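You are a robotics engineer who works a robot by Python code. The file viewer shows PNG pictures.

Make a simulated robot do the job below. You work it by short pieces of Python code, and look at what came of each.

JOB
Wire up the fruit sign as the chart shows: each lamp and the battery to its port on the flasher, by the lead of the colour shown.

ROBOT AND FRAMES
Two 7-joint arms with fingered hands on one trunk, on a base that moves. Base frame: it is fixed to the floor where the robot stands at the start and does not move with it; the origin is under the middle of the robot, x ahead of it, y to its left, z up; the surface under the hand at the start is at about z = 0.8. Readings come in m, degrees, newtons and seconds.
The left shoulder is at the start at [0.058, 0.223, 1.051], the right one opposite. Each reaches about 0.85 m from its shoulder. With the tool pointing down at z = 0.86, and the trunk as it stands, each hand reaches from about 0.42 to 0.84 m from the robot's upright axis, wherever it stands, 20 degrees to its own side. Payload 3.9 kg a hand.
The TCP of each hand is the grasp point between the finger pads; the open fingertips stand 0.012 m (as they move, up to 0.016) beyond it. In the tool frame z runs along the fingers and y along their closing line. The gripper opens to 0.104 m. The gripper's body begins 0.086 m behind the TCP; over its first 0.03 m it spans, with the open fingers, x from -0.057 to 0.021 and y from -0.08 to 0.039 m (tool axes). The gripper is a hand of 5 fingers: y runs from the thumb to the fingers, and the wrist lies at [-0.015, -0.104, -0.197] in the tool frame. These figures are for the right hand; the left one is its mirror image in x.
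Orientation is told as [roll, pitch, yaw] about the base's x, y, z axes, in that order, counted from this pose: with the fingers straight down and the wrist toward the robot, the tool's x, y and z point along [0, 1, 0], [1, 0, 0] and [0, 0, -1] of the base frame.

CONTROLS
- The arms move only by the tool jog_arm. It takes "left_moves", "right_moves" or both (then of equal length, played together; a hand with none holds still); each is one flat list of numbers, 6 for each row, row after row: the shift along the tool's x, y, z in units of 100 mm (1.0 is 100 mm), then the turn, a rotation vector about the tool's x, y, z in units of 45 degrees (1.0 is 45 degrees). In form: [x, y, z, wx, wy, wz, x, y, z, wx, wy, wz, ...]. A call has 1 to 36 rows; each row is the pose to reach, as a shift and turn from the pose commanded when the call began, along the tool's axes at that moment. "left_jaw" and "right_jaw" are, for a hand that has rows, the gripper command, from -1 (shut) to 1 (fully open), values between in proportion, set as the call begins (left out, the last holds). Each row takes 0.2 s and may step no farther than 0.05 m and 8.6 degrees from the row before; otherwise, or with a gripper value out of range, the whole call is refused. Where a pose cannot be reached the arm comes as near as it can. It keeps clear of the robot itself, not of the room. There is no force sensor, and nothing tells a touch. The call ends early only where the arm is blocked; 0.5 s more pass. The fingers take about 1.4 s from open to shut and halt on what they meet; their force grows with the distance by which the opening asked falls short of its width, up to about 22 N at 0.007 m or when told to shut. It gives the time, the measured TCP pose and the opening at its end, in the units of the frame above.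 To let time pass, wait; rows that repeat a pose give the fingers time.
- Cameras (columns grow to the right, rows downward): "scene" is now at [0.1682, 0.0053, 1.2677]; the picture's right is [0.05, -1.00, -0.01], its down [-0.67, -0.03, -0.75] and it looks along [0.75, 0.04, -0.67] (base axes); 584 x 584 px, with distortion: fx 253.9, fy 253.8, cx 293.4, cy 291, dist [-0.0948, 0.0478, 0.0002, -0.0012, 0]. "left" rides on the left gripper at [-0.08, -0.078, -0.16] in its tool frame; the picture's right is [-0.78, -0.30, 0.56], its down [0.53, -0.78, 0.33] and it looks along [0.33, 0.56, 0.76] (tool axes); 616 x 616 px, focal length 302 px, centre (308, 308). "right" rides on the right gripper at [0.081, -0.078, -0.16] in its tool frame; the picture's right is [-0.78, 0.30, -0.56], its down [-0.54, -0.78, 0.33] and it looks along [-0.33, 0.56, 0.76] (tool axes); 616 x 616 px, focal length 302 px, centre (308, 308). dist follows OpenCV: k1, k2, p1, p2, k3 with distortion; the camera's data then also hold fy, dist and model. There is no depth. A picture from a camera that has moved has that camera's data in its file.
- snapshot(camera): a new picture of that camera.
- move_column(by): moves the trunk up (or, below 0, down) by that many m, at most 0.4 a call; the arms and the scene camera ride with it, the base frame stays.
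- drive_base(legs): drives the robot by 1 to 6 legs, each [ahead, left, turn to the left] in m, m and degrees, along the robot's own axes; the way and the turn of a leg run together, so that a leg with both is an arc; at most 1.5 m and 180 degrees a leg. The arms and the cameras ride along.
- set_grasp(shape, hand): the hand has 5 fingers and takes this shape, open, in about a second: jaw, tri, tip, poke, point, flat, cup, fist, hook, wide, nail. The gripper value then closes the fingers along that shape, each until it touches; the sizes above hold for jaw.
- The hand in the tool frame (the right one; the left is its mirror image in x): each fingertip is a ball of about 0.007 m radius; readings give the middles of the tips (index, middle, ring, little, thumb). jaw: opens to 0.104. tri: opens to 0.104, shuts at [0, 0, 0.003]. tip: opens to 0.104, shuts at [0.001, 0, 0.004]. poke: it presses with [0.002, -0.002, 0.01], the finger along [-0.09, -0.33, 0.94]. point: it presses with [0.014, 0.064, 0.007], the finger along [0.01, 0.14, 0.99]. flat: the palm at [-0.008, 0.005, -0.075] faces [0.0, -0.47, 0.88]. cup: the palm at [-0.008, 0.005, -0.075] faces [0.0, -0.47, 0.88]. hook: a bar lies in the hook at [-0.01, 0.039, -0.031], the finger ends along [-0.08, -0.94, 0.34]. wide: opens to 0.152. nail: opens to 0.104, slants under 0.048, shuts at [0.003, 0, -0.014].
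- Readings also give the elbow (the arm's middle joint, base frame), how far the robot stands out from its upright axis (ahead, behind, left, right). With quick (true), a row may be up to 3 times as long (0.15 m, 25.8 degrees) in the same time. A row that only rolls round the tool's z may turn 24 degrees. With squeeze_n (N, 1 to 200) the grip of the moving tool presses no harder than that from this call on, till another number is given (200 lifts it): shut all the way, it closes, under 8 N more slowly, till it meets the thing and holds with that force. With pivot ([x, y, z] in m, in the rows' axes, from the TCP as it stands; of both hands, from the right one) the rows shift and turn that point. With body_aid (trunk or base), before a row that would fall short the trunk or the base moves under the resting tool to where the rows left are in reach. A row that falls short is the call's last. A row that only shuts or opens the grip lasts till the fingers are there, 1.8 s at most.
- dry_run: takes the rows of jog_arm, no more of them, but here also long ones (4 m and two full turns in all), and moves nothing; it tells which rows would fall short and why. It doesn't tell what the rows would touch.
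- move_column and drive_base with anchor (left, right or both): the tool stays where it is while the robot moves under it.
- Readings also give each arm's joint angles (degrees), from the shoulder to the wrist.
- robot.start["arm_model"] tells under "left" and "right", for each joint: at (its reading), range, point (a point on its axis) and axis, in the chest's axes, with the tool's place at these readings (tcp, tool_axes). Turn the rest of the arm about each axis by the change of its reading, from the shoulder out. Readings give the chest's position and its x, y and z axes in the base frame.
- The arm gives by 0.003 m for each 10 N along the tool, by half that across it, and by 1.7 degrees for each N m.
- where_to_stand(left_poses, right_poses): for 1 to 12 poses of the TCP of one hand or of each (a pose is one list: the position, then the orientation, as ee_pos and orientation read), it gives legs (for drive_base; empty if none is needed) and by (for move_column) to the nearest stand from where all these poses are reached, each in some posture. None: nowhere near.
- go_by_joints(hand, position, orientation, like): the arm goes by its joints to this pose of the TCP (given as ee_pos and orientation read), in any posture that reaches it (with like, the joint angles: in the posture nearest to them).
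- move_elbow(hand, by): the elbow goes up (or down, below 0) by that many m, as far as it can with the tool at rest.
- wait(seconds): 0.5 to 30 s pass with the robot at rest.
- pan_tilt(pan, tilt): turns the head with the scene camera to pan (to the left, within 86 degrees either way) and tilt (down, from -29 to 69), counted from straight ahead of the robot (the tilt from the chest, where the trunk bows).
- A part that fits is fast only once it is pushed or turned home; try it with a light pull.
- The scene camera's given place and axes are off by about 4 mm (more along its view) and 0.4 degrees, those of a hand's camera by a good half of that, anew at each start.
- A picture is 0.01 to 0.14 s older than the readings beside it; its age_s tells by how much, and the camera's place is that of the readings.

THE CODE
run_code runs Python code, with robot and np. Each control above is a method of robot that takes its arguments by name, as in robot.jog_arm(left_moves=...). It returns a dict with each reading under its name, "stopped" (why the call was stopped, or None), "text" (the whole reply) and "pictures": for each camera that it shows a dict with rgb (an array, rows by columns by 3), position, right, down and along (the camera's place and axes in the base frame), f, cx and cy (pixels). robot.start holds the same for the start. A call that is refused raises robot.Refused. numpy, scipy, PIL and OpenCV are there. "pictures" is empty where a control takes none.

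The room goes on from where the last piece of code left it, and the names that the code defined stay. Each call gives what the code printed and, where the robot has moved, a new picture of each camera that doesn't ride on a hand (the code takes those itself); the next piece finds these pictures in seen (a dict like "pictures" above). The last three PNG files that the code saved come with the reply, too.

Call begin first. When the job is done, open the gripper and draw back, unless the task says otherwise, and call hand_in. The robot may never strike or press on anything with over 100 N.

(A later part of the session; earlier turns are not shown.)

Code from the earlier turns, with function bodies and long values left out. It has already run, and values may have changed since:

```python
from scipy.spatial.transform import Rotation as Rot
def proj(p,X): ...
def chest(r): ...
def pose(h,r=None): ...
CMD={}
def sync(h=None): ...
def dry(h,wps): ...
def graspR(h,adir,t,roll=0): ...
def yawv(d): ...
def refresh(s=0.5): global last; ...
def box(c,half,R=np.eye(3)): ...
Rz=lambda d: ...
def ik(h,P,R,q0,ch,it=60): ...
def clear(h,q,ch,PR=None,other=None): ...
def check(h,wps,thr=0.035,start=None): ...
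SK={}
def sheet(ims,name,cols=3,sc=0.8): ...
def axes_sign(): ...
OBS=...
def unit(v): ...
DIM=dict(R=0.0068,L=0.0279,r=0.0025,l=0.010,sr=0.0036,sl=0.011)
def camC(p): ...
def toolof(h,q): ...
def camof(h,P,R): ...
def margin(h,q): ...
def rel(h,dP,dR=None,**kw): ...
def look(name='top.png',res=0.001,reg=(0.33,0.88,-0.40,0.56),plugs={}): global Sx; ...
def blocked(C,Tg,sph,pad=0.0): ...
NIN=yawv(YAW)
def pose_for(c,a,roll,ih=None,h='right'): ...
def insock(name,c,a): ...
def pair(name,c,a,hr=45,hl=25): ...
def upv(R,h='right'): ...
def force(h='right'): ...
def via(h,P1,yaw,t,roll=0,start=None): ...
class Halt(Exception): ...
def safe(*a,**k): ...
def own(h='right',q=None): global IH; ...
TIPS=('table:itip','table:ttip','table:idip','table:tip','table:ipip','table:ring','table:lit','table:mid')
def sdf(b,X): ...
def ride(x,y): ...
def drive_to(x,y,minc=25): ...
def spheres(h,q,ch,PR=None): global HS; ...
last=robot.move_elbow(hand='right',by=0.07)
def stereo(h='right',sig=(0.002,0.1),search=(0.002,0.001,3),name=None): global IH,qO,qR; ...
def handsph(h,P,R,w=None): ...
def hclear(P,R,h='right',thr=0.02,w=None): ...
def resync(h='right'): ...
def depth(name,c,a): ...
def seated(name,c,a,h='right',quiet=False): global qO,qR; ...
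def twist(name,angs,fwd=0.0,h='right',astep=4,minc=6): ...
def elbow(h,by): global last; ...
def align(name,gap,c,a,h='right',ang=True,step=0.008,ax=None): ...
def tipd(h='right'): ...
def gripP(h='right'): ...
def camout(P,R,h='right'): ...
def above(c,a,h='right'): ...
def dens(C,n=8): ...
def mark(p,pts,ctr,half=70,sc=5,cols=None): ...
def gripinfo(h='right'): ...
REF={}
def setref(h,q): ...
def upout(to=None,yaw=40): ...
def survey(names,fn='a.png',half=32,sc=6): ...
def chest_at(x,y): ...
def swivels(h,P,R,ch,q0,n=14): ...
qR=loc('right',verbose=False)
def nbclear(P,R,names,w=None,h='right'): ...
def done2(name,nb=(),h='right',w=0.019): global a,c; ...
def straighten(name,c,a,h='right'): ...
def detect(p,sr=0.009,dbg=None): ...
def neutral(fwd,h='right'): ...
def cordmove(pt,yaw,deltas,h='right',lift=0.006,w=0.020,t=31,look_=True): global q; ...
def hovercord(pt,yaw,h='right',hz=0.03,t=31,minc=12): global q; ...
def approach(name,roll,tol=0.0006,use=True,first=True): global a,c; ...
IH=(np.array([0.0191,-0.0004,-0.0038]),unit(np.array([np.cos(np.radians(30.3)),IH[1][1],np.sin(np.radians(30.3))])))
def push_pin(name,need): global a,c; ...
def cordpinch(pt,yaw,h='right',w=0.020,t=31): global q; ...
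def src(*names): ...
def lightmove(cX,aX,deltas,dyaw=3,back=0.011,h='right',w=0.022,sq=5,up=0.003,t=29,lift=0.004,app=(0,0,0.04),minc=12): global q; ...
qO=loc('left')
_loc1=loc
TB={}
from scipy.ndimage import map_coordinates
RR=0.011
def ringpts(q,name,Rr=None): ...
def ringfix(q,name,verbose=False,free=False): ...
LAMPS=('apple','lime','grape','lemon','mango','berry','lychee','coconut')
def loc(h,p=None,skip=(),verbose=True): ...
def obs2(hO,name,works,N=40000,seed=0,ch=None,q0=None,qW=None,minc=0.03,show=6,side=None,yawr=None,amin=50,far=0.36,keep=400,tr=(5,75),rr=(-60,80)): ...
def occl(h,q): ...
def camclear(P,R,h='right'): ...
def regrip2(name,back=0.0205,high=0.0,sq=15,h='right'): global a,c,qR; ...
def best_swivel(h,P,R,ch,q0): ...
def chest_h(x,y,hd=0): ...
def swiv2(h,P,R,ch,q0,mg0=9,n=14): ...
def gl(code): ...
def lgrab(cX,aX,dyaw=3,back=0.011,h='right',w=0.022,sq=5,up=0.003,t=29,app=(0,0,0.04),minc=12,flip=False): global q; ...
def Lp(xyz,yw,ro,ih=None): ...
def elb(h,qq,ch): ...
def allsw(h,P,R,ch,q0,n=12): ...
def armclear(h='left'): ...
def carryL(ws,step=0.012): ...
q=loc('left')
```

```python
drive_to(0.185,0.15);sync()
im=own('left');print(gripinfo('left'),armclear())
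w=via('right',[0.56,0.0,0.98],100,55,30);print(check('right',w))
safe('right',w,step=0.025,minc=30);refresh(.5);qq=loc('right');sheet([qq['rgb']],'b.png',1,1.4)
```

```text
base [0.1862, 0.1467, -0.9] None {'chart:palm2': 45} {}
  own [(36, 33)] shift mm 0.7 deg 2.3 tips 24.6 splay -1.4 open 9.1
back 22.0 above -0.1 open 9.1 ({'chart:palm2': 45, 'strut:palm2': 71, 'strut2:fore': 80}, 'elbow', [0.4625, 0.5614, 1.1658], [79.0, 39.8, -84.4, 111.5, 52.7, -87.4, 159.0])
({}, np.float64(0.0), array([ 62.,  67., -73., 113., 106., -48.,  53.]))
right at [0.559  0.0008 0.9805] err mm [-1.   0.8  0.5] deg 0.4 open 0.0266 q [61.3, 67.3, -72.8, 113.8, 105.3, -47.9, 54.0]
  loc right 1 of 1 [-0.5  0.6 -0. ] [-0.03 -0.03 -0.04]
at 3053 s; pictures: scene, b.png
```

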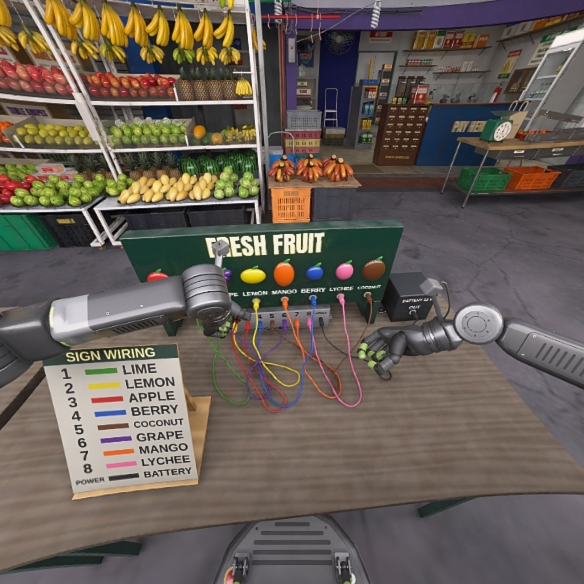

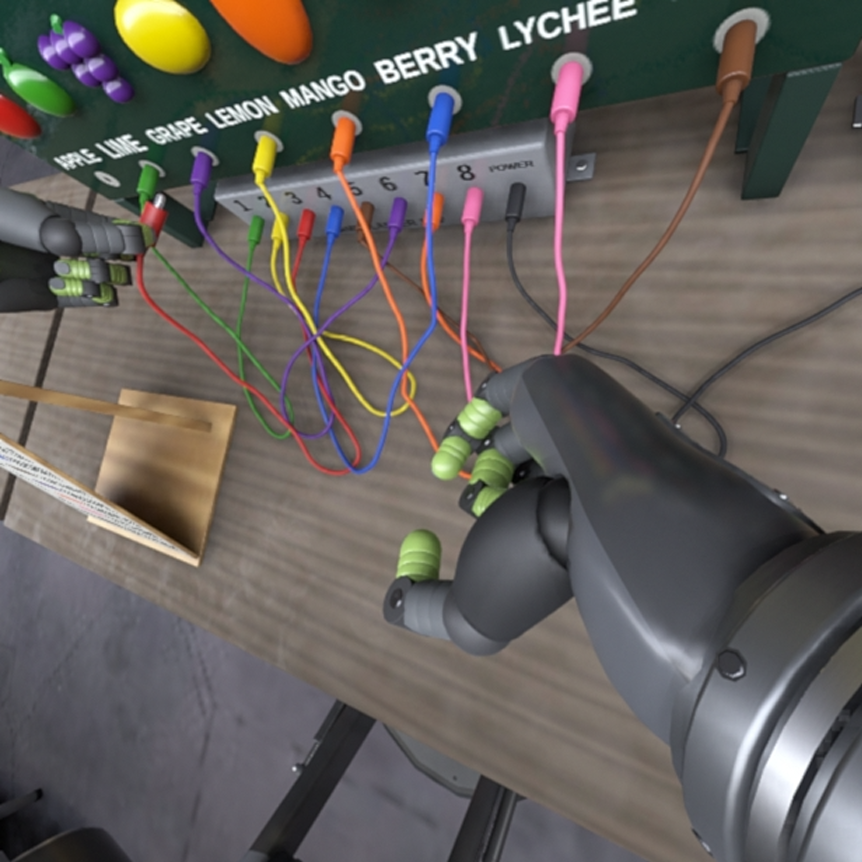

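```python
carryL((((0.725,0.33,1.01),-6,-36),))
elbow('left',0.08);sync();print(armclear())
carryL((((0.735,0.41,1.005),2,-42),((0.748,0.48,0.985),4,-42)))
refresh(.5);qq=loc('right');sheet([qq['rgb']],'b.png',1,1.4)
```

```text
own [(38, 33)] shift mm 0.7 deg 2.5 tips 25.9 splay -1.0 open 9.0
(0.725, 0.33, 1.01) back 21.6 above 0.7 open 9.0 ({'chart:palm2': 38, 'strut:palm2': 54, 'strut2:fore': 95}, 'elbow', [0.434, 0.601, 1.1707], [77.3, 47.9, -77.5, 110.2, 59.5, -85.8, 164.4])
elbow [0.4387, 0.5957, 1.2536] [101.6, 47.1, -107.7, 110.3, 69.2, -70.5, 171.9] None {'chart:palm2': 38}
({'chart:palm2': 38, 'strut:palm2': 54, 'strut2:fore': 146}, 'elbow', [0.4387, 0.5957, 1.2536], [101.6, 47.1, -107.7, 110.3, 69.2, -70.5, 171.9])
  own [(39, 35)] shift mm 0.1 deg 0.7 tips 25.9 splay -1.0 open 8.9
(0.735, 0.41, 1.005) back 21.4 above 0.6 open 8.9 ({'chart:palm2': 52, 'strut:palm2': 59, 'strut2:palm2': 107}, 'elbow', [0.3901, 0.6416, 1.2402], [98.7, 58.9, -106.6, 106.7, 71.4, -63.4, 164.0])
  own [(39, 37)] shift mm 0.1 deg 0.9 tips 25.9 splay -1.0 open 8.9
(0.748, 0.48, 0.985) back 21.4 above 0.7 open 8.9 ({'chart:wrist': 56, 'strut:palm2': 102, 'strut2:palm2': 77}, 'elbow', [0.365, 0.6565, 1.2322], [96.7, 63.9, -107.9, 99.4, 73.9, -58.2, 154.9])
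  loc right 1 of 1 [-0.1  0.8  0.2] [-0.05  0.   -0.03]
at 3062 s; pictures: scene, p.png, b.png
```

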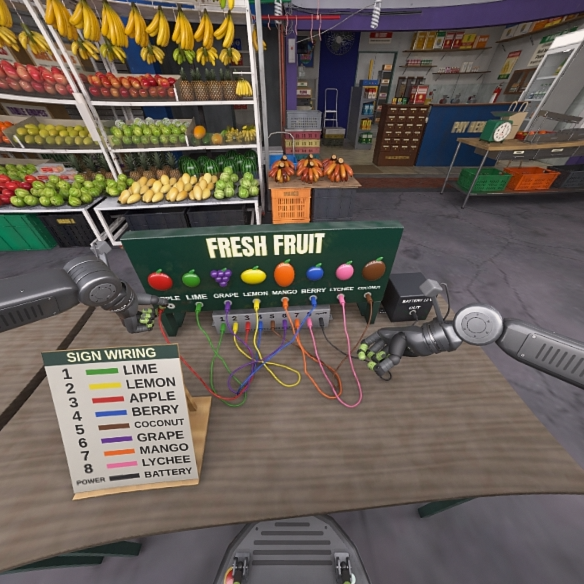

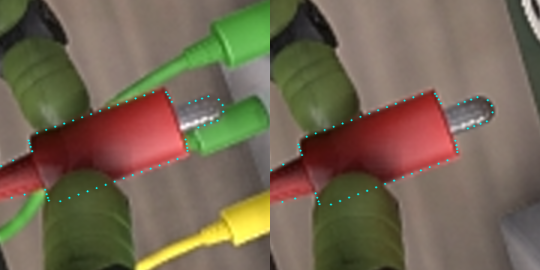

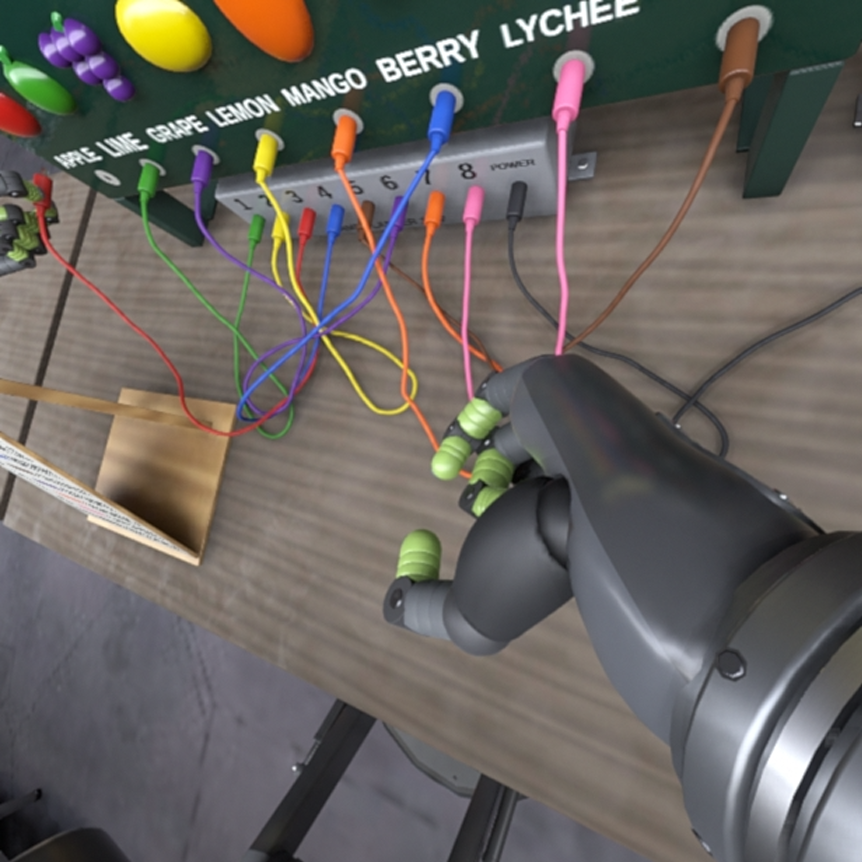

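```python
name='apple';ROLL=-42
P,R=pose_for(SK[name]-NIN*0.008,NIN,ROLL,IH,'left');works=[(P,R),pose('left')]+[(SK[name]+dR@(P+NIN*0.008-SK[name]),dR@R) for an in (8,-8) for dR in [Rot.from_rotvec(NIN*np.radians(an)).as_matrix()]]
ch=chest(last);Ws=[spheres('left',ik('left',P_,R_,last['left_joint angles'],ch,150)[0],ch,(P_,R_)) for P_,R_ in works]
WW=(np.vstack([w[0] for w in Ws]),np.concatenate([w[1] for w in Ws]),sum([list(w[2]) for w in Ws],[]))
Xh,rh,nh=handsph('left',*works[0],0.0125);m=np.array([k not in('itip','ttip') for k in nh]);HH=(Xh[m],rh[m],None)
OBS['cords']=box([0.70,0.2,0.82],[0.12,0.25,0.025],Rz(4));n,r,u=axes_sign()
def evalobs(x,q0):
    P,R=x[:3],graspR('right',yawv(x[3]),x[4],x[5]);cm=camof('right',P,R);C=cm['position'];dv=SK[name]-C;dc=camC(cm).T@dv
    pix=308+301.8*dc[:2]/dc[2]
    if pix.min()<55 or pix.max()>560: return None
    los=min(blocked(C,SK[name]-n*s,HH) for s in (0.002,0.012,0.02));el=np.degrees(np.arcsin(unit(dv)@n))
    if los<0.008 or el<12: return None
    qq,e=ik('right',P,R,q0,ch,40)
    if e>1e-3 or margin('right',qq)<6: return None
    if min(v[0] for v in clear('right',qq,ch,(P,R),WW).values())<0.03: return None
    return np.linalg.norm(dv)/np.cos(np.radians(el))*(0.5+0.5*dc[2]/np.linalg.norm(dc)),qq,C,pix,los,el
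rs=np.random.RandomState(1);x=np.array([0.608,0.27,0.917,103,67,45.]);b=evalobs(x,[44,12,-53,85,72,-63,81]);print(b)
for i in range(700):
    x2=x+rs.normal(size=6)*[.008,.008,.008,3,3,3];b2=evalobs(x2,b[1] if b else [44,12,-53,85,72,-63,81])
    if b2 and (not b or b2[0]<b[0]): x,b=x2,b2
del OBS['cords'];print(x,b);xo=x
w=[(np.array([x[0]-0.02,x[1]-0.12,x[2]+0.04]),graspR('right',yawv(x[3]),x[4],x[5])),(x[:3],graspR('right',yawv(x[3]),x[4],x[5]))];print(check('right',w),dry('right',w))
```

```text
(np.float64(0.343496368980473), array([ 42.8858,  13.5581, -52.9532,  85.1682,  72.6583, -62.8093,  78.9363]), array([0.6745, 0.1654, 1.0689]), array([ 96.1608, 121.3706]), np.float64(0.008260692068871506), np.float64(21.58106601105647))
[  0.6043   0.2563   0.9236 110.6107  67.3395  53.5216] (np.float64(0.3095310452091711), array([ 47.5323,  11.4252, -52.127 ,  76.4383,  82.6802, -73.6143,  73.068 ]), array([0.7045, 0.1681, 1.0672]), array([56.4271, 63.3962]), np.float64(0.009206264817914794), np.float64(17.16766447885543))
({}, np.float64(0.0), array([ 65.,  19., -82.,  76., 108., -54.,  71.])) every row is in reach
right fingertips at the last pose, as now bent (base frame): [[0.627, 0.252, 0.913], [0.627, 0.215, 0.934], [0.622, 0.197, 0.929], [0.619, 0.185, 0.925], [0.604, 0.241, 0.946]]
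at 3062 s; pictures: scene
```

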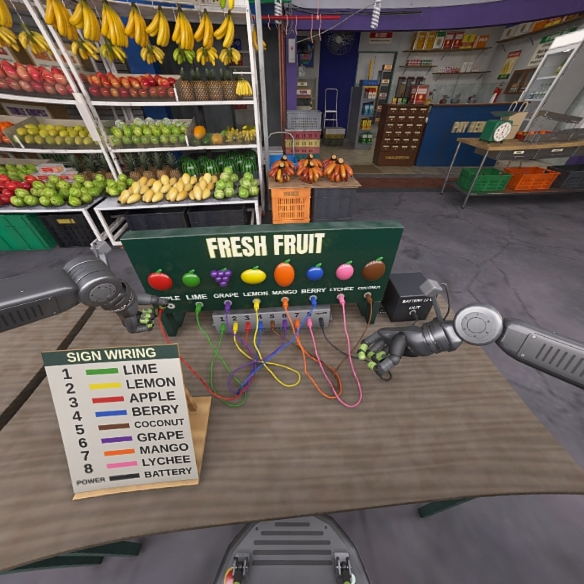

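```python
safe('right',w,step=0.02,minc=25);REF.clear();TB.clear()
carryL((((0.760,0.488,0.955),4,-42),))
w=[pose_for(SK[name]-NIN*0.026+[0,0,0.002],NIN,ROLL,IH,'left')];safe('left',w,fresh=False,step=0.008,minc=18,quiet=True);refresh(.5);print(armclear())
own('left');c,a=stereo('left');print(insock(name,c,a),gripinfo('left'));sheet(pair(name,c,a,60,28)+[qO['rgb']],'b.png',3,0.6)
```

```text
right at [0.6048 0.2569 0.9237] err mm [0.5 0.6 0.1] deg 0.2 open 0.0266 q [65.0, 19.2, -81.6, 77.6, 107.4, -53.7, 71.6]
  own [(38, 37)] shift mm 0.2 deg 0.6 tips 25.9 splay 0.0 open 9.1
(0.76, 0.488, 0.955) back 22.1 above 0.8 open 9.1 ({'chart:fore': 40, 'strut:wrist': 98, 'strut2:wrist': 66}, 'elbow', [0.3737, 0.6505, 1.2168], [93.2, 62.1, -108.0, 95.2, 73.4, -54.7, 152.7])
  clearance {'chart:fore': 25}
({'chart:fore': 26, 'strut:wrist': 90, 'strut2:fore': 52}, 'elbow', [0.3782, 0.6477, 1.2123], [90.9, 61.6, -108.2, 94.0, 72.0, -52.0, 152.6])
  own [(38, 37)] shift mm 0.0 deg 0.1 tips 25.9 splay 0.0 open 9.1
  stereo [(40, 40), (37, 34)] (1, 1) moved [0.2 0.7 2. ] deg 7.2 t 157.6 [-0.0228 -0.0009 -0.0049] tips 25.9 splay 0.0 open 9.1
tip: gap 14.9 right -2.9 up 4.8 mm; axis right -2.7 up 6.9 deg back 22.2 above 1.5 open 9.1
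at 3069 s; pictures: scene, p.png, b.png
```

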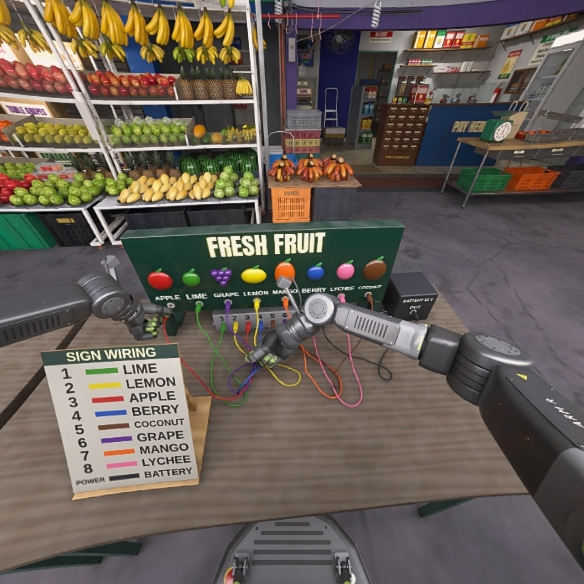

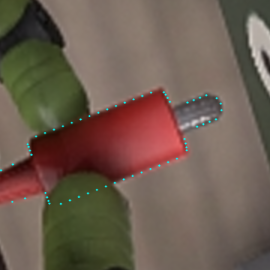

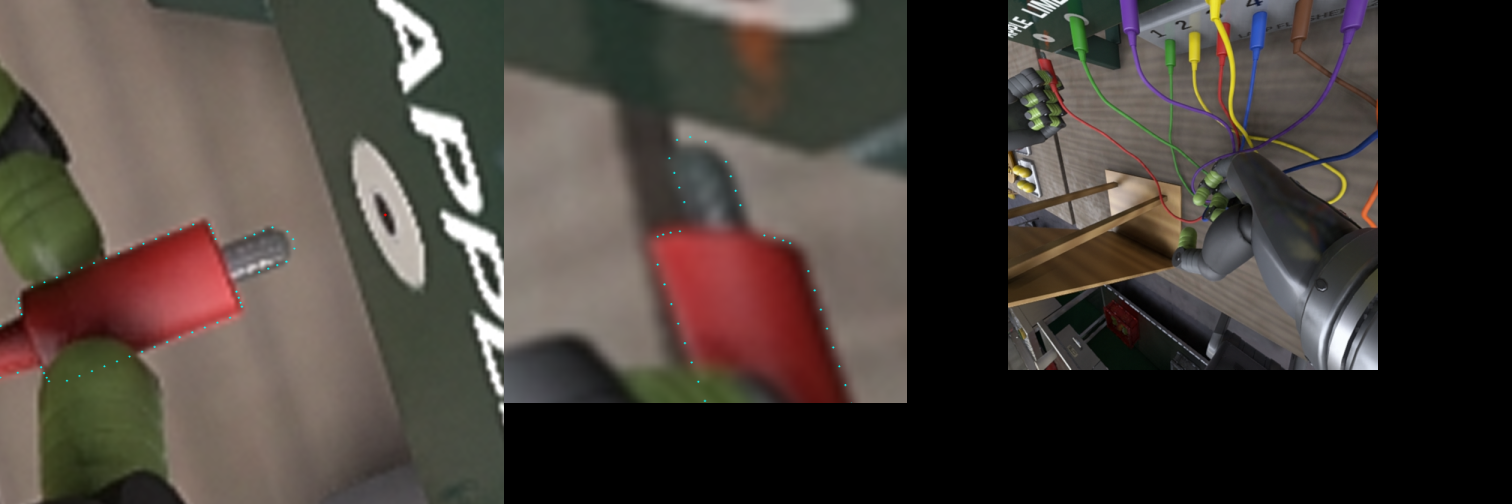

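```python
elbow('left',0.03);sync();refresh(.5);c,a=stereo('left');print(insock(name,c,a),gripinfo('left'),armclear())
def entryL(roll,tilt,dep):
    P,R=pose_for(SK[name],NIN,roll,IH,'left');U=upv(R);ax=unit(NIN*np.cos(np.radians(tilt))+U*np.sin(np.radians(tilt)))
    return pose_for(SK[name]+ax*(dep-DIM['l']),ax,roll,IH,'left'),ax
for ro in (-42,-48,-54):
    for tl in (2,4,5.5):
        (P,R),ax=entryL(ro,tl,0.003);C=camof('left',P,R)['position'];ln=C+np.linspace(0,.93,40)[:,None]*(SK[name]-C)
        print(ro,tl,camclear(P,R,'left'),'out %.0f los %.0f'%(camout(P,R,'left')*1e3,sdf(OBS['lamps'],ln).min()*1e3),hclear(P,R,'left',0.016),check('left',[(P,R)],0.05)[0].get('chart:fore'),check('left',[(P,R)])[2])
```

```text
elbow [0.3892, 0.6405, 1.2434] [102.0, 58.9, -124.0, 93.6, 76.9, -45.6, 153.9] None {'sign:itip': 38, 'sign:cam': 36, 'lamps:tmcp': 42, 'legL:itip': 36, 'chart:fore': 34, 'in_lime:tip': 50}
  stereo [(40, 37), (37, 36)] (1, 1) moved [-0.3  0.4  1.2] deg 0.1 t 157.6 [-0.0232 -0.0015 -0.0061] tips 25.2 splay -0.4 open 9.1
tip: gap 14.3 right -2.5 up 4.5 mm; axis right -2.3 up 6.6 deg back 21.6 above -0.4 open 9.1 ({'chart:fore': 34, 'strut:wrist': 91, 'strut2:wrist': 53}, 'elbow', [0.3892, 0.6405, 1.2434], [101.9, 58.9, -123.9, 93.6, 76.9, -45.6, 153.9])
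-42 2 {'sign': 2, 'lamps': 57} out 17 los 1 {'sign:cam': 2} None [ 101.   53. -123.   84.   88.  -49.  144.]
-42 4 {'sign': 8, 'lamps': 57} out 23 los 2 {'sign:cam': 8} 47 [ 100.   54. -123.   86.   85.  -48.  148.]
-42 5.5 {'sign': 12, 'lamps': 58} out 27 los 3 {'sign:cam': 12} 44 [ 100.   54. -123.   87.   83.  -47.  151.]
-48 2 {'sign': 9, 'lamps': 61} out 17 los 6 {'sign:cam': 9} 39 [  99.   55. -121.   82.   95.  -46.  138.]
-48 4 {'sign': 14, 'lamps': 62} out 23 los 6 {'sign:cam': 14} 37 [  99.   56. -121.   84.   92.  -45.  142.]
-48 5.5 {'sign': 18, 'lamps': 62} out 27 los 7 {} 36 [  99.   56. -121.   85.   89.  -44.  145.]
-54 2 {'sign': 16, 'lamps': 67} out 17 los 12 {} 36 [  96.   57. -118.   81.  102.  -44.  131.]
-54 4 {'sign': 20, 'lamps': 68} out 23 los 14 {} 34 [  96.   58. -119.   82.  100.  -42.  135.]
-54 5.5 {'sign': 23, 'lamps': 68} out 27 los 14 {} 33 [  97.   58. -119.   83.   97.  -41.  138.]
at 3070 s; pictures: scene
```

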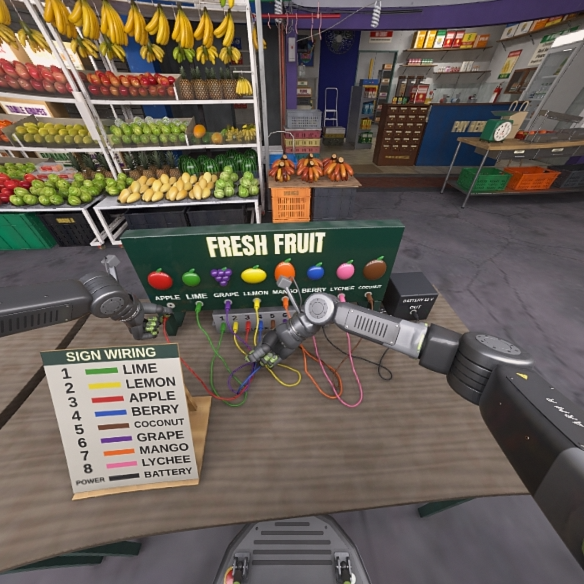

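```python
ROLL=-48;TL=4.5;H='left'
qO=loc('right');setref('right',qO)
(P,R),ax=entryL(ROLL,TL,0.0);resync(H)
safe(H,[(P-NIN*0.009,R)],fresh=False,step=0.006,astep=3,minc=14,quiet=True);refresh(.5)
n,r,u=axes_sign()
for k in range(6):
    c,a=stereo(H,search=(1,) if k==0 else None,sig=(0.0012,0.04) if k==0 else (0.0008,0.015),name=name);print('  ',insock(name,c,a),gripinfo(H),qR.get('ring'),qO.get('ring'));d=c+a*DIM['l']-SK[name]
    if last['left_opening']<0.006: raise Halt('grip creeping')
    e=np.hypot(d@r,d@u);ang=np.degrees(np.arccos(min(1,a@ax)))
    if k and e<0.0005*(1+.25*(k>2)+.3*(k>3)) and -d@n<0.005: print('aligned');break
    if ang>5: print('axis off',ang);break
    align(name,0.004 if k==0 else 0.0033,c,a,h=H,ang=ang>2,ax=ax);refresh(.5)
print(camclear(*toolof(H,qR),H),armclear());sheet(pair(name,c,a,40,22),'b.png',2,0.8)
```

```text
loc right 1 of 1 [-0.1  0.3  0.1] [-0.01 -0.   -0.01]
  ref right 36
  clearance {'sign:itip': 33, 'sign:cam': 23, 'lamps:tmcp': 33, 'legL:itip': 32, 'chart:fore': 35}
  stereo [(40, 37), (38, 35)] (0, 135) moved [ 0.  -0.1 -0.1] deg 0.2 t 157.4 [-0.0231 -0.0015 -0.0059] tips 25.2 splay -0.4 open 9.1
   tip: gap 9.6 right 0.3 up -0.5 mm; axis right -3.2 up 3.1 deg back 21.7 above -0.4 open 9.1 44 44
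  stereo [(38, 38), (37, 31)] (0, 130) moved [-0.4 -1.3  0.2] deg 3.5 t 157.2 [-0.0224 -0.0025 -0.0055] tips 23.1 splay -2.2 open 9.0
   tip: gap 5.3 right 2.2 up 1.0 mm; axis right -0.8 up 5.6 deg back 21.9 above -0.2 open 9.0 44 44
  stereo [(37, 32), (36, 33)] (0, 134) moved [-0.2  0.7  1.8] deg 0.1 t 157.4 [-0.023  -0.0033 -0.0071] tips 23.1 splay -2.2 open 9.0
   tip: gap 3.0 right -0.5 up -0.3 mm; axis right -3.3 up 3.0 deg back 21.9 above -1.9 open 9.0 44 44
  stereo [(37, 32), (37, 28)] (0, 121) moved [ 0.1 -0.3 -0.7] deg 0.1 t 157.4 [-0.0227 -0.003  -0.0065] tips 23.1 splay -2.2 open 9.0
   tip: gap 4.0 right -0.5 up 0.2 mm; axis right -3.3 up 3.1 deg back 21.9 above -1.2 open 9.0 45 44
aligned
{'sign': 18, 'lamps': 63} ({'chart:fore': 43, 'strut:wrist': 115, 'strut2:fore': 69}, 'elbow', [0.3957, 0.6345, 1.2326], [100.2, 57.0, -120.1, 86.6, 91.0, -48.6, 146.3])
at 3075 s; pictures: scene, b.png
```

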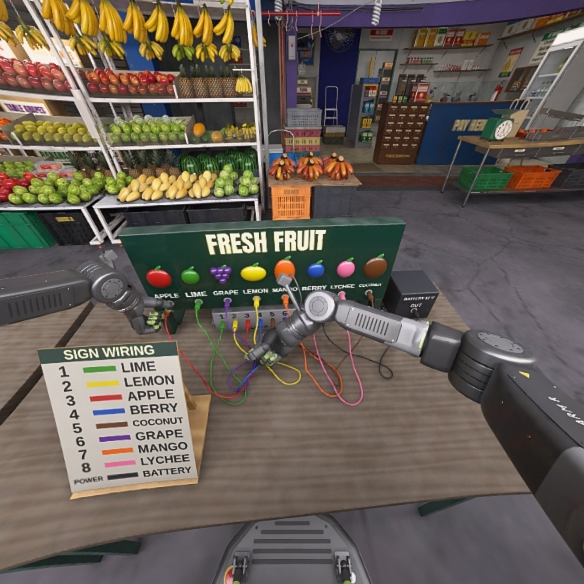

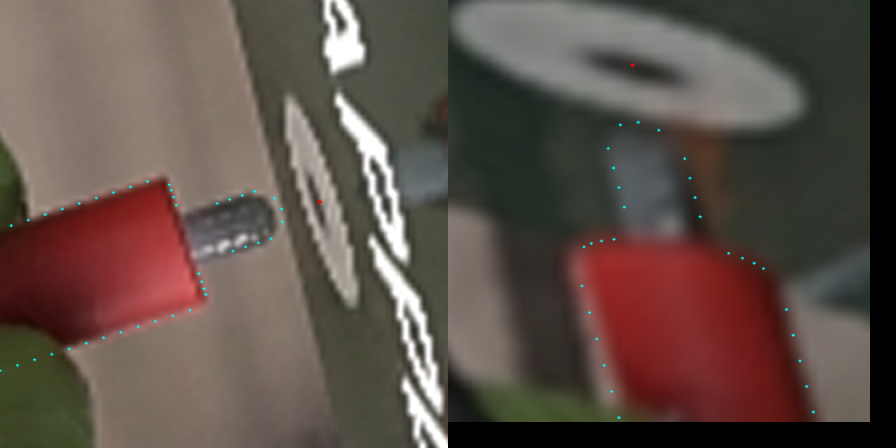

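```python
d=c+a*DIM['l']-SK[name];gap=-d@n
rel(H,-(d-n*(d@n))*0.7+NIN*(gap+0.0030)+NIN*((toolof(H,qR)[0]-CMD[H][0])@NIN),step=0.002,quiet=True);refresh(.5)
c,a=stereo(H,search=None,sig=(0.0012,0.05),name=name);print(insock(name,c,a),force(H),gripinfo(H),camclear(*toolof(H,qR),H))
sheet(pair(name,c,a,40,22),'b.png',2,0.8)
```

```text
stereo [(36, 32), (27, 18)] (0, 133) moved [-0.3 -0.3 -1.7] deg 2.3 t 155.9 [-0.0219 -0.0019 -0.0054] tips 24.0 splay -1.1 open 8.6
tip: gap -0.0 right -1.3 up -0.6 mm; axis right -3.4 up 0.8 deg cmd-actual mm: fwd 2.7 up -0.9 side 0.7 | N fwd 15 up 0 side 5 back 22.1 above 1.1 open 8.6 {'sign': 13, 'lamps': 63}
at 3078 s; pictures: scene, b.png
```

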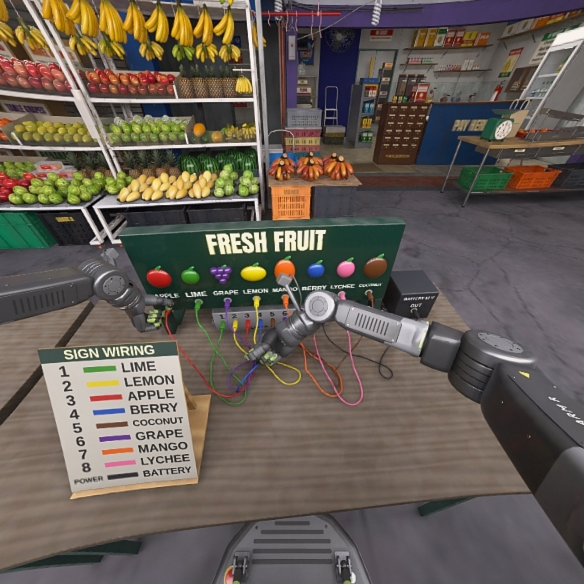

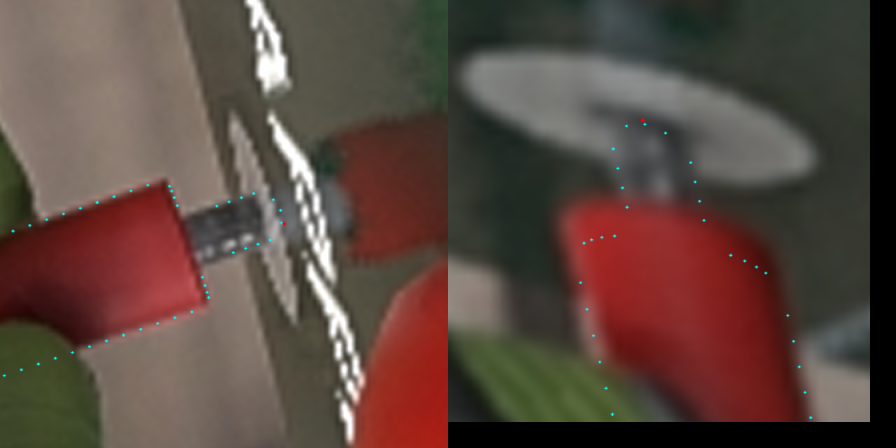

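```python
def ringcoarse(q,name,rg=0.003):
    n,r,u=axes_sign();S=SK[name];g=q['rgb'].astype(float).min(2);g=np.minimum(g,150);v=unit(S-q['position']);e1=unit(np.cross(v,q['down']));e2=np.cross(v,e1)
    ts=np.linspace(0,2*np.pi,40,endpoint=False);E=np.outer(np.cos(ts),r)+np.outer(np.sin(ts),u);side=unit(np.cross(v,n));m=np.abs(E@side)>0.66
    uin=proj(q,S+0.0092*E[m]);ue=proj(q,S+RR*E[m]);tg=proj(q,S+RR*E[m]+0.0005*np.cross(n,E[m]))-ue;nm=np.c_[tg[:,1],-tg[:,0]];nm/=np.linalg.norm(nm,axis=1)[:,None]
    nm*=np.sign(((ue-proj(q,S))*nm).sum(1))[:,None];uo=ue+1.3*nm;best=[]
    for x in np.arange(-rg,rg+1e-6,0.0003):
        for y in np.arange(-rg,rg+1e-6,0.0003):
            dp=e1*x+e2*y;du=proj(q,S-dp)-proj(q,S);f=lambda U:map_coordinates(g,[(U+du)[:,1],(U+du)[:,0]],order=1)
            best.append((np.minimum(f(uin)-f(uo),60).mean()-np.hypot(x,y)*1500,dp))
    s,dp=max(best,key=lambda b:b[0]);q=dict(q);q['position']=q['position']+dp;q['rs']=s;return q
def loc(h,p=None,skip=(),verbose=True):
    q=_loc1(h,p,skip,verbose)
    if h in TB:
        X,d=TB[h];q=dict(q);q['position']=q['position']+unit(X-q['position'])*d
    if h!='scene' and skip and skip[0] in LAMPS:
        try:
            q1=ringcoarse(q,skip[0])
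            if q1['rs']>8:
                q2=ringfix(q1,skip[0]);q1=q2 if np.linalg.norm(q2['position']-q1['position'])<0.0007 else q1
                q1['fix']=np.round((q1['position']-q['position'])*1e3,1);q=q1
        except Exception as e: print('ringfix',e)
    return q
c,a=stereo(H,search=(1,),sig=(0.0012,0.05),name=name);print(insock(name,c,a),force(H),gripinfo(H),[(x.get('rs'),x.get('fix')) for x in (qR,qO)])
c,a=seated(name,c,a,H)
ring=[SK[name]+RR*(r*np.cos(t)+u*np.sin(t)) for t in np.linspace(0,6.28,24)]
sheet(pair(name,c,a,40,22)+[mark(qR,ring,SK[name],25,11),mark(qO,ring,SK[name],25,11)],'b.png',2,0.7)
```

```text
stereo [(36, 36), (39, 33)] (0, 131) moved [ 0.1 -0.1 -0.1] deg 0.2 t 156.0 [-0.022  -0.0019 -0.0052] tips 24.0 splay -1.1 open 8.6
tip: gap -2.0 right -0.1 up 0.1 mm; axis right -3.3 up 1.0 deg cmd-actual mm: fwd 0.8 up -0.6 side -0.6 | N fwd 4 up -1 side -4 back 22.2 above 1.2 open 8.6 [(np.float64(55.647463331851), array([ 2. , -1. ,  0.7])), (np.float64(59.43255099210654), array([-0.2,  0.1,  0. ]))]
   depth 2.0 axis r -3.4 u 1.2 [(36, 36), (39, 32)] grip back 22.2 above 1.3 tips 24.0 splay -1.1 open 8.6 cmd-actual mm: fwd 0.8 up -0.6 side -0.6
at 3078 s; pictures: b.png
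```

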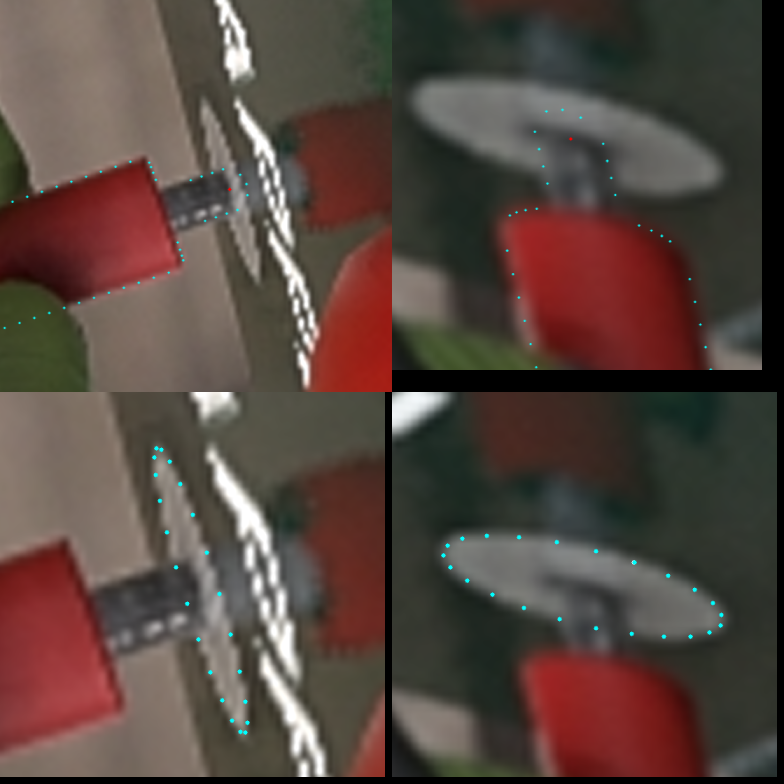

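```python
def pitchL(dt):
    global c,a
    gp,P,R=gripP(H);U=upv(R);d=c-a*0.02-SK[name];d=d-NIN*(d@NIN);d=d*min(0.85,0.0025/np.linalg.norm(d))
    dR=Rot.from_rotvec(np.cross(NIN,U)*np.radians(dt)).as_matrix();P2=gp+dR@(P-gp)-d
    rel(H,P2-P+NIN*0.0003,dR,step=0.001,astep=1.2,quiet=True);refresh(.5);c,a=seated(name,c,a,H);print('    ',camclear(*toolof(H,qR),H),armclear()[0],qR.get('fix'))
    if depth(name,c,a)<0.0012: raise Halt('pin coming out')
pitchL(2.5);pitchL(2.5)
sheet(pair(name,c,a,40,22),'b.png',2,0.8)
```

```text
depth 2.4 axis r -3.8 u 3.5 [(36, 36), (40, 30)] grip back 20.9 above 1.4 tips 24.5 splay -0.9 open 7.5 cmd-actual mm: fwd 0.7 up 0.7 side -0.1 
     {'sign': 18, 'lamps': 64} {'chart:fore': 42, 'strut:wrist': 112, 'strut2:fore': 67} [ 2.4 -1.   0.9]
   depth 2.6 axis r -2.7 u 1.5 [(36, 33), (40, 36)] grip back 20.1 above 2.2 tips 24.7 splay -0.2 open 7.5 cmd-actual mm: fwd 0.6 up 0.7 side -0.6 
     {'sign': 24, 'lamps': 69} {'chart:fore': 38, 'strut:wrist': 108, 'strut2:fore': 64} [ 1.9 -0.6  0.7]
at 3081 s; pictures: scene, b.png
```

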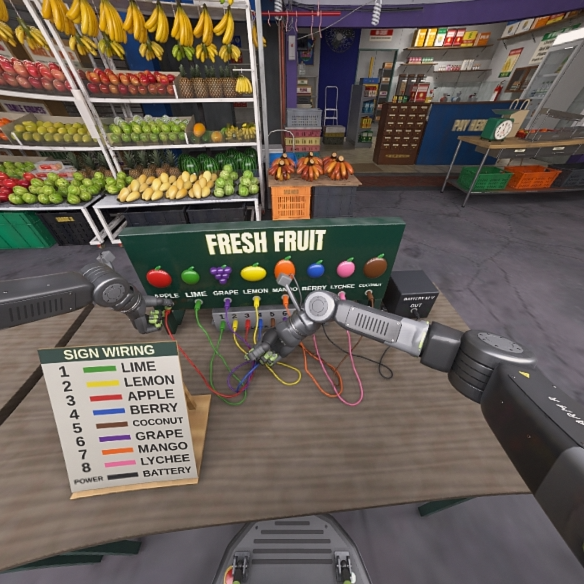

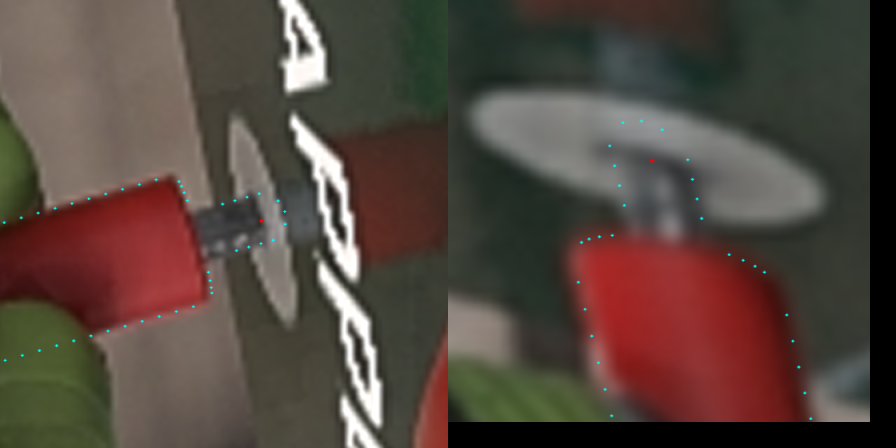

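```python
def homeL(angs=(6,-6,0),nmax=4,push=0.0022,goal=0.0098,minback=0.0135):
    global c,a
    hit=0
    for k in range(nmax):
        d=depth(name,c,a)
        if np.degrees(np.arccos(min(1,a@NIN)))>1.8: c,a=straighten(name,c,a,H)
        P,R=toolof(H,qR);cur=(CMD[H][0]-P)@NIN
        if min(camclear(P+NIN*0.002,R,H).values())<9: raise Halt('camera near sign')
        if not twist(name,list(angs),push-cur,h=H,minc=15): raise Halt('stopped')
        refresh(.5);c,a=seated(name,c,a,H);d2=depth(name,c,a);gp=gripP(H)[0];bk=(c-gp)@a
        print('      ',camclear(*toolof(H,qR),H)['sign'],armclear()[0],qR.get('fix'),round(qR.get('rs',0)))
        if last[H+'_opening']<0.0055 or abs(above(c,a,H))>0.0045 or np.degrees(np.arccos(min(1,a@NIN)))>7 or d2<d-0.0008: neutral(0.0005,H);raise Halt('grip slipping')
        if d2>goal-0.0003 and d2-d<0.0003 and d>0.009: return True
        if goal<0.009 and d2>goal: return True
        if bk<minback: neutral(0.0005,H);raise Halt('slid forward')
rel(H,[0,0,0],squeeze_n=11,quiet=True);refresh(.5);c,a=seated(name,c,a,H)
try: homeL(nmax=4,goal=0.0055)
except Halt as e: print('HALT',e)
sheet(pair(name,c,a,45,26),'b.png',2,0.8)
```

```text
depth 2.5 axis r -2.7 u 0.6 [(34, 33), (40, 36)] grip back 20.0 above 2.6 tips 23.7 splay -1.2 open 8.3 cmd-actual mm: fwd 0.7 up 0.9 side -0.7 
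   depth 3.3 axis r 0.5 u -0.6 [(37, 33), (40, 35)] grip back 19.3 above 2.2 tips 23.8 splay -1.0 open 7.6 cmd-actual mm: fwd 0.7 up -0.2 side -0.6 
       23 {'chart:fore': 36, 'strut:wrist': 109, 'strut2:fore': 63} [ 1.3 -0.2  0.4] 58
   depth 4.2 axis r 1.6 u -0.2 [(35, 33), (41, 38)] grip back 19.7 above 2.1 tips 23.3 splay -2.3 open 7.5 cmd-actual mm: fwd 0.9 up -0.3 side -0.2 
       21 {'chart:fore': 36, 'strut:wrist': 110, 'strut2:fore': 62} [ 1.8 -0.2  0.5] 57
   depth 4.9 axis r 1.4 u -0.9 [(36, 32), (40, 38)] grip back 19.0 above 2.7 tips 22.8 splay -1.4 open 7.5 cmd-actual mm: fwd 1.2 up -1.1 side -0.7 
       21 {'chart:fore': 36, 'strut:wrist': 111, 'strut2:fore': 62} [ 1.6 -0.3  0.5] 56
   depth 5.2 axis r 1.9 u -0.4 [(37, 32), (40, 30)] grip back 18.7 above 2.1 tips 22.8 splay -1.4 open 7.5 cmd-actual mm: fwd 1.7 up -0.5 side -0.2 
       21 {'chart:fore': 35, 'strut:wrist': 110, 'strut2:fore': 61} [1.5 0.  0.3] 57
at 3094 s; pictures: scene, b.png
```

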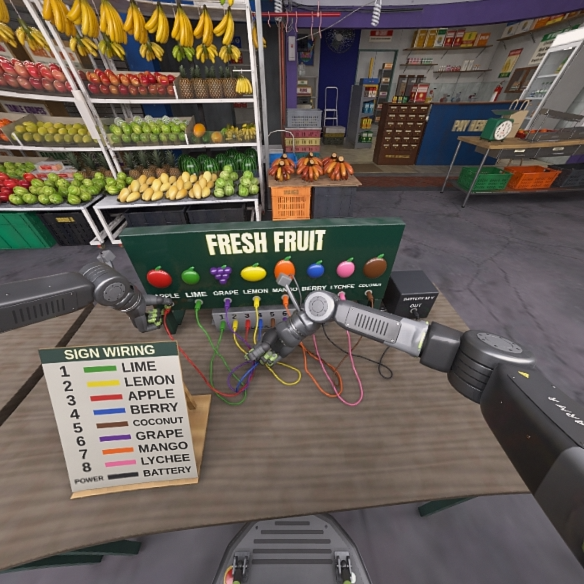

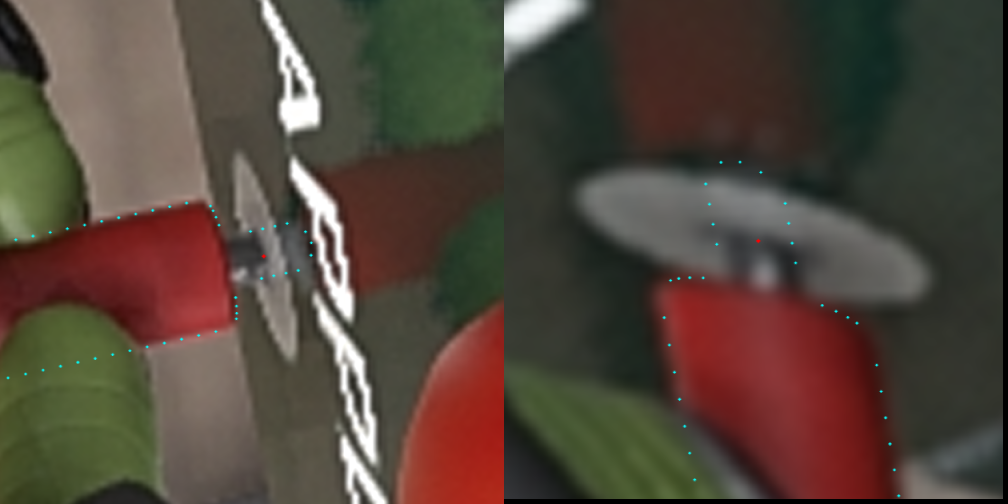

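```python
rel(H,[0,0,0],squeeze_n=13,quiet=True);refresh(.5)
try: print(homeL(nmax=8,push=0.0026))
except Halt as e: print('HALT',e)
sheet(pair(name,c,a,45,26),'b.png',2,0.8)
```

```text
depth 5.4 axis r -1.9 u -0.3 [(35, 29), (40, 35)] grip back 17.8 above 2.4 tips 21.8 splay 1.0 open 7.4 cmd-actual mm: fwd 1.9 up 0.1 side -0.4 
       21 {'chart:fore': 36, 'strut:wrist': 110, 'strut2:fore': 62} [ 1.7 -1.2  0.9] 52
   depth 5.6 axis r -1.7 u -0.0 [(31, 27), (40, 34)] grip back 17.1 above 2.9 tips 22.3 splay 0.1 open 7.4 cmd-actual mm: fwd 1.4 up -0.6 side -0.5 
       18 {'chart:fore': 39, 'strut:wrist': 112, 'strut2:fore': 64} [ 1.3  0.8 -0.1] 53
   depth 5.7 axis r -1.8 u 2.0 [(35, 27), (39, 36)] grip back 16.8 above 2.3 tips 23.3 splay -0.2 open 7.5 cmd-actual mm: fwd 1.9 up 0.0 side 0.1 
       17 {'chart:fore': 38, 'strut:wrist': 113, 'strut2:fore': 63} [ 2.8 -0.7  0.9] 47
   depth 6.0 axis r 0.1 u 0.1 [(30, 25), (41, 34)] grip back 16.5 above 3.3 tips 23.3 splay -0.5 open 7.5 cmd-actual mm: fwd 1.6 up -1.2 side -0.2 
       17 {'chart:fore': 38, 'strut:wrist': 113, 'strut2:fore': 63} [ 1.5 -0.1  0.3] 50
   depth 6.6 axis r -1.3 u -1.7 [(29, 24), (40, 34)] grip back 16.0 above 2.7 tips 23.1 splay -1.1 open 7.4 cmd-actual mm: fwd 1.6 up 0.8 side -0.1 
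       16 {'chart:fore': 40, 'strut:wrist': 112, 'strut2:fore': 65} [ 1.1 -0.2  0.3] 47
   depth 7.3 axis r -1.3 u -0.4 [(24, 23), (40, 33)] grip back 15.7 above 4.1 tips 23.6 splay -0.9 open 7.4 cmd-actual mm: fwd 2.2 up -0.9 side -0.9 
       15 {'chart:fore': 39, 'strut:wrist': 113, 'strut2:fore': 64} [ 2.8 -0.5  0.8] 45
   depth 8.2 axis r -2.6 u -0.7 [(24, 24), (41, 33)] grip back 15.7 above 4.6 tips 23.6 splay -0.9 open 7.4 cmd-actual mm: fwd 1.7 up -1.1 side -1.5 
       14 {'chart:fore': 42, 'strut:wrist': 115, 'strut2:fore': 67} [ 1.8 -0.3  0.4] 46
HALT grip slipping
at 3117 s; pictures: scene, b.png
```

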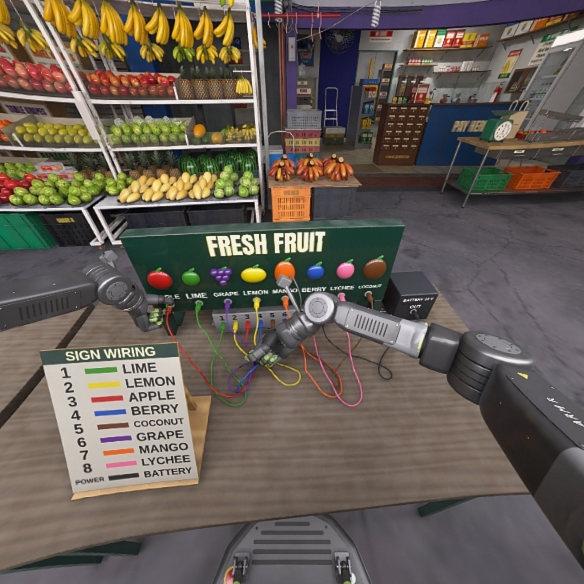

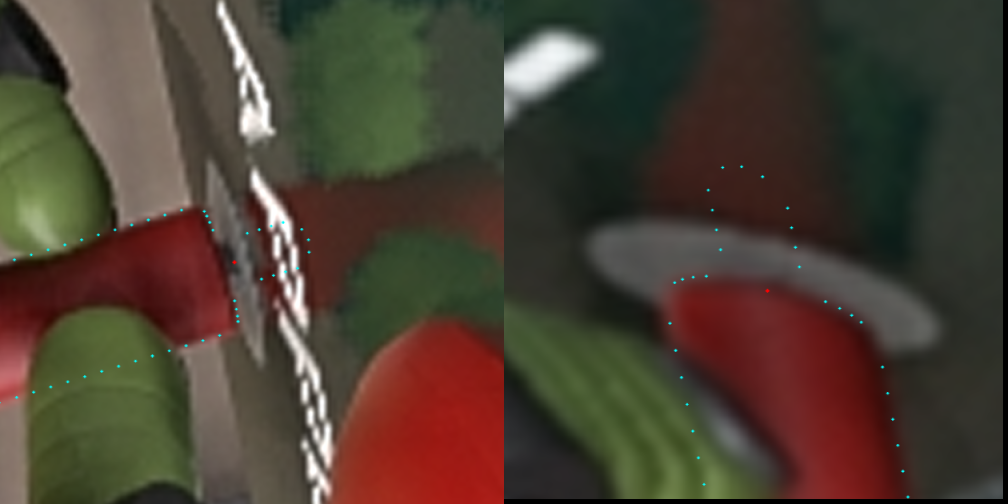

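```python
regrip2(name,back=0.0205,high=0.0,sq=15,h=H);print(armclear()[0])
try: print(homeL(nmax=6,push=0.0028))
except Halt as e: print('HALT',e)
sheet(pair(name,c,a,45,26),'b.png',2,0.8)
```

```text
depth 8.3 axis r -2.8 u 2.0 [(39, 35), (41, 37)] grip back 17.7 above 3.2 tips 37.0 splay 1.2 open 21.8 cmd-actual mm: fwd 1.1 up 0.1 side -0.3 
   depth 8.3 axis r -2.3 u 1.8 [(45, 44), (40, 33)] grip back 20.0 above -0.0 tips 37.0 splay 1.2 open 21.8 cmd-actual mm: fwd -1.0 up 0.3 side -0.3 
  regrip err [-0.1 -0.2  0.2] U -0.0
   depth 8.2 axis r -2.9 u 0.5 [(37, 35), (39, 34)] grip back 19.9 above -0.4 tips 22.8 splay -2.3 open 8.1 cmd-actual mm: fwd 0.5 up 0.1 side 0.4 
{'chart:fore': 39, 'strut:wrist': 109, 'strut2:fore': 63}
   depth 8.6 axis r -1.6 u -1.3 [(37, 36), (39, 30)] grip back 19.6 above 0.1 tips 21.9 splay -0.4 open 7.6 cmd-actual mm: fwd 1.3 up -0.7 side -0.3 
       18 {'chart:fore': 37, 'strut:wrist': 110, 'strut2:fore': 63} [ 1.1 -0.9  0.6] 48
   depth 9.3 axis r -1.6 u -0.3 [(37, 34), (39, 33)] grip back 19.0 above 0.2 tips 23.4 splay -1.5 open 7.6 cmd-actual mm: fwd 1.7 up -0.1 side -0.4 
       16 {'chart:fore': 39, 'strut:wrist': 110, 'strut2:fore': 64} [ 1.7 -0.5  0.6] 45
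   depth 10.6 axis r -0.7 u -0.8 [(32, 22), (36, 30)] grip back 24.6 above -1.0 tips 23.4 splay 0.3 open 8.1 cmd-actual mm: fwd 6.5 up -0.3 side 1.5 
       19 {'chart:fore': 40, 'strut:wrist': 112, 'strut2:fore': 64} [-1.8  1.1 -0.8] 40
   depth 9.7 axis r -2.2 u -1.2 [(33, 32), (40, 30)] grip back 20.0 above 2.4 tips 22.5 splay 0.6 open 7.4 cmd-actual mm: fwd -0.2 up -1.9 side -1.1 
       17 {'chart:fore': 39, 'strut:wrist': 109, 'strut2:fore': 64} [ 1.6 -0.3  0.4] 43
HALT grip slipping
at 3137 s; pictures: scene, b.png
```

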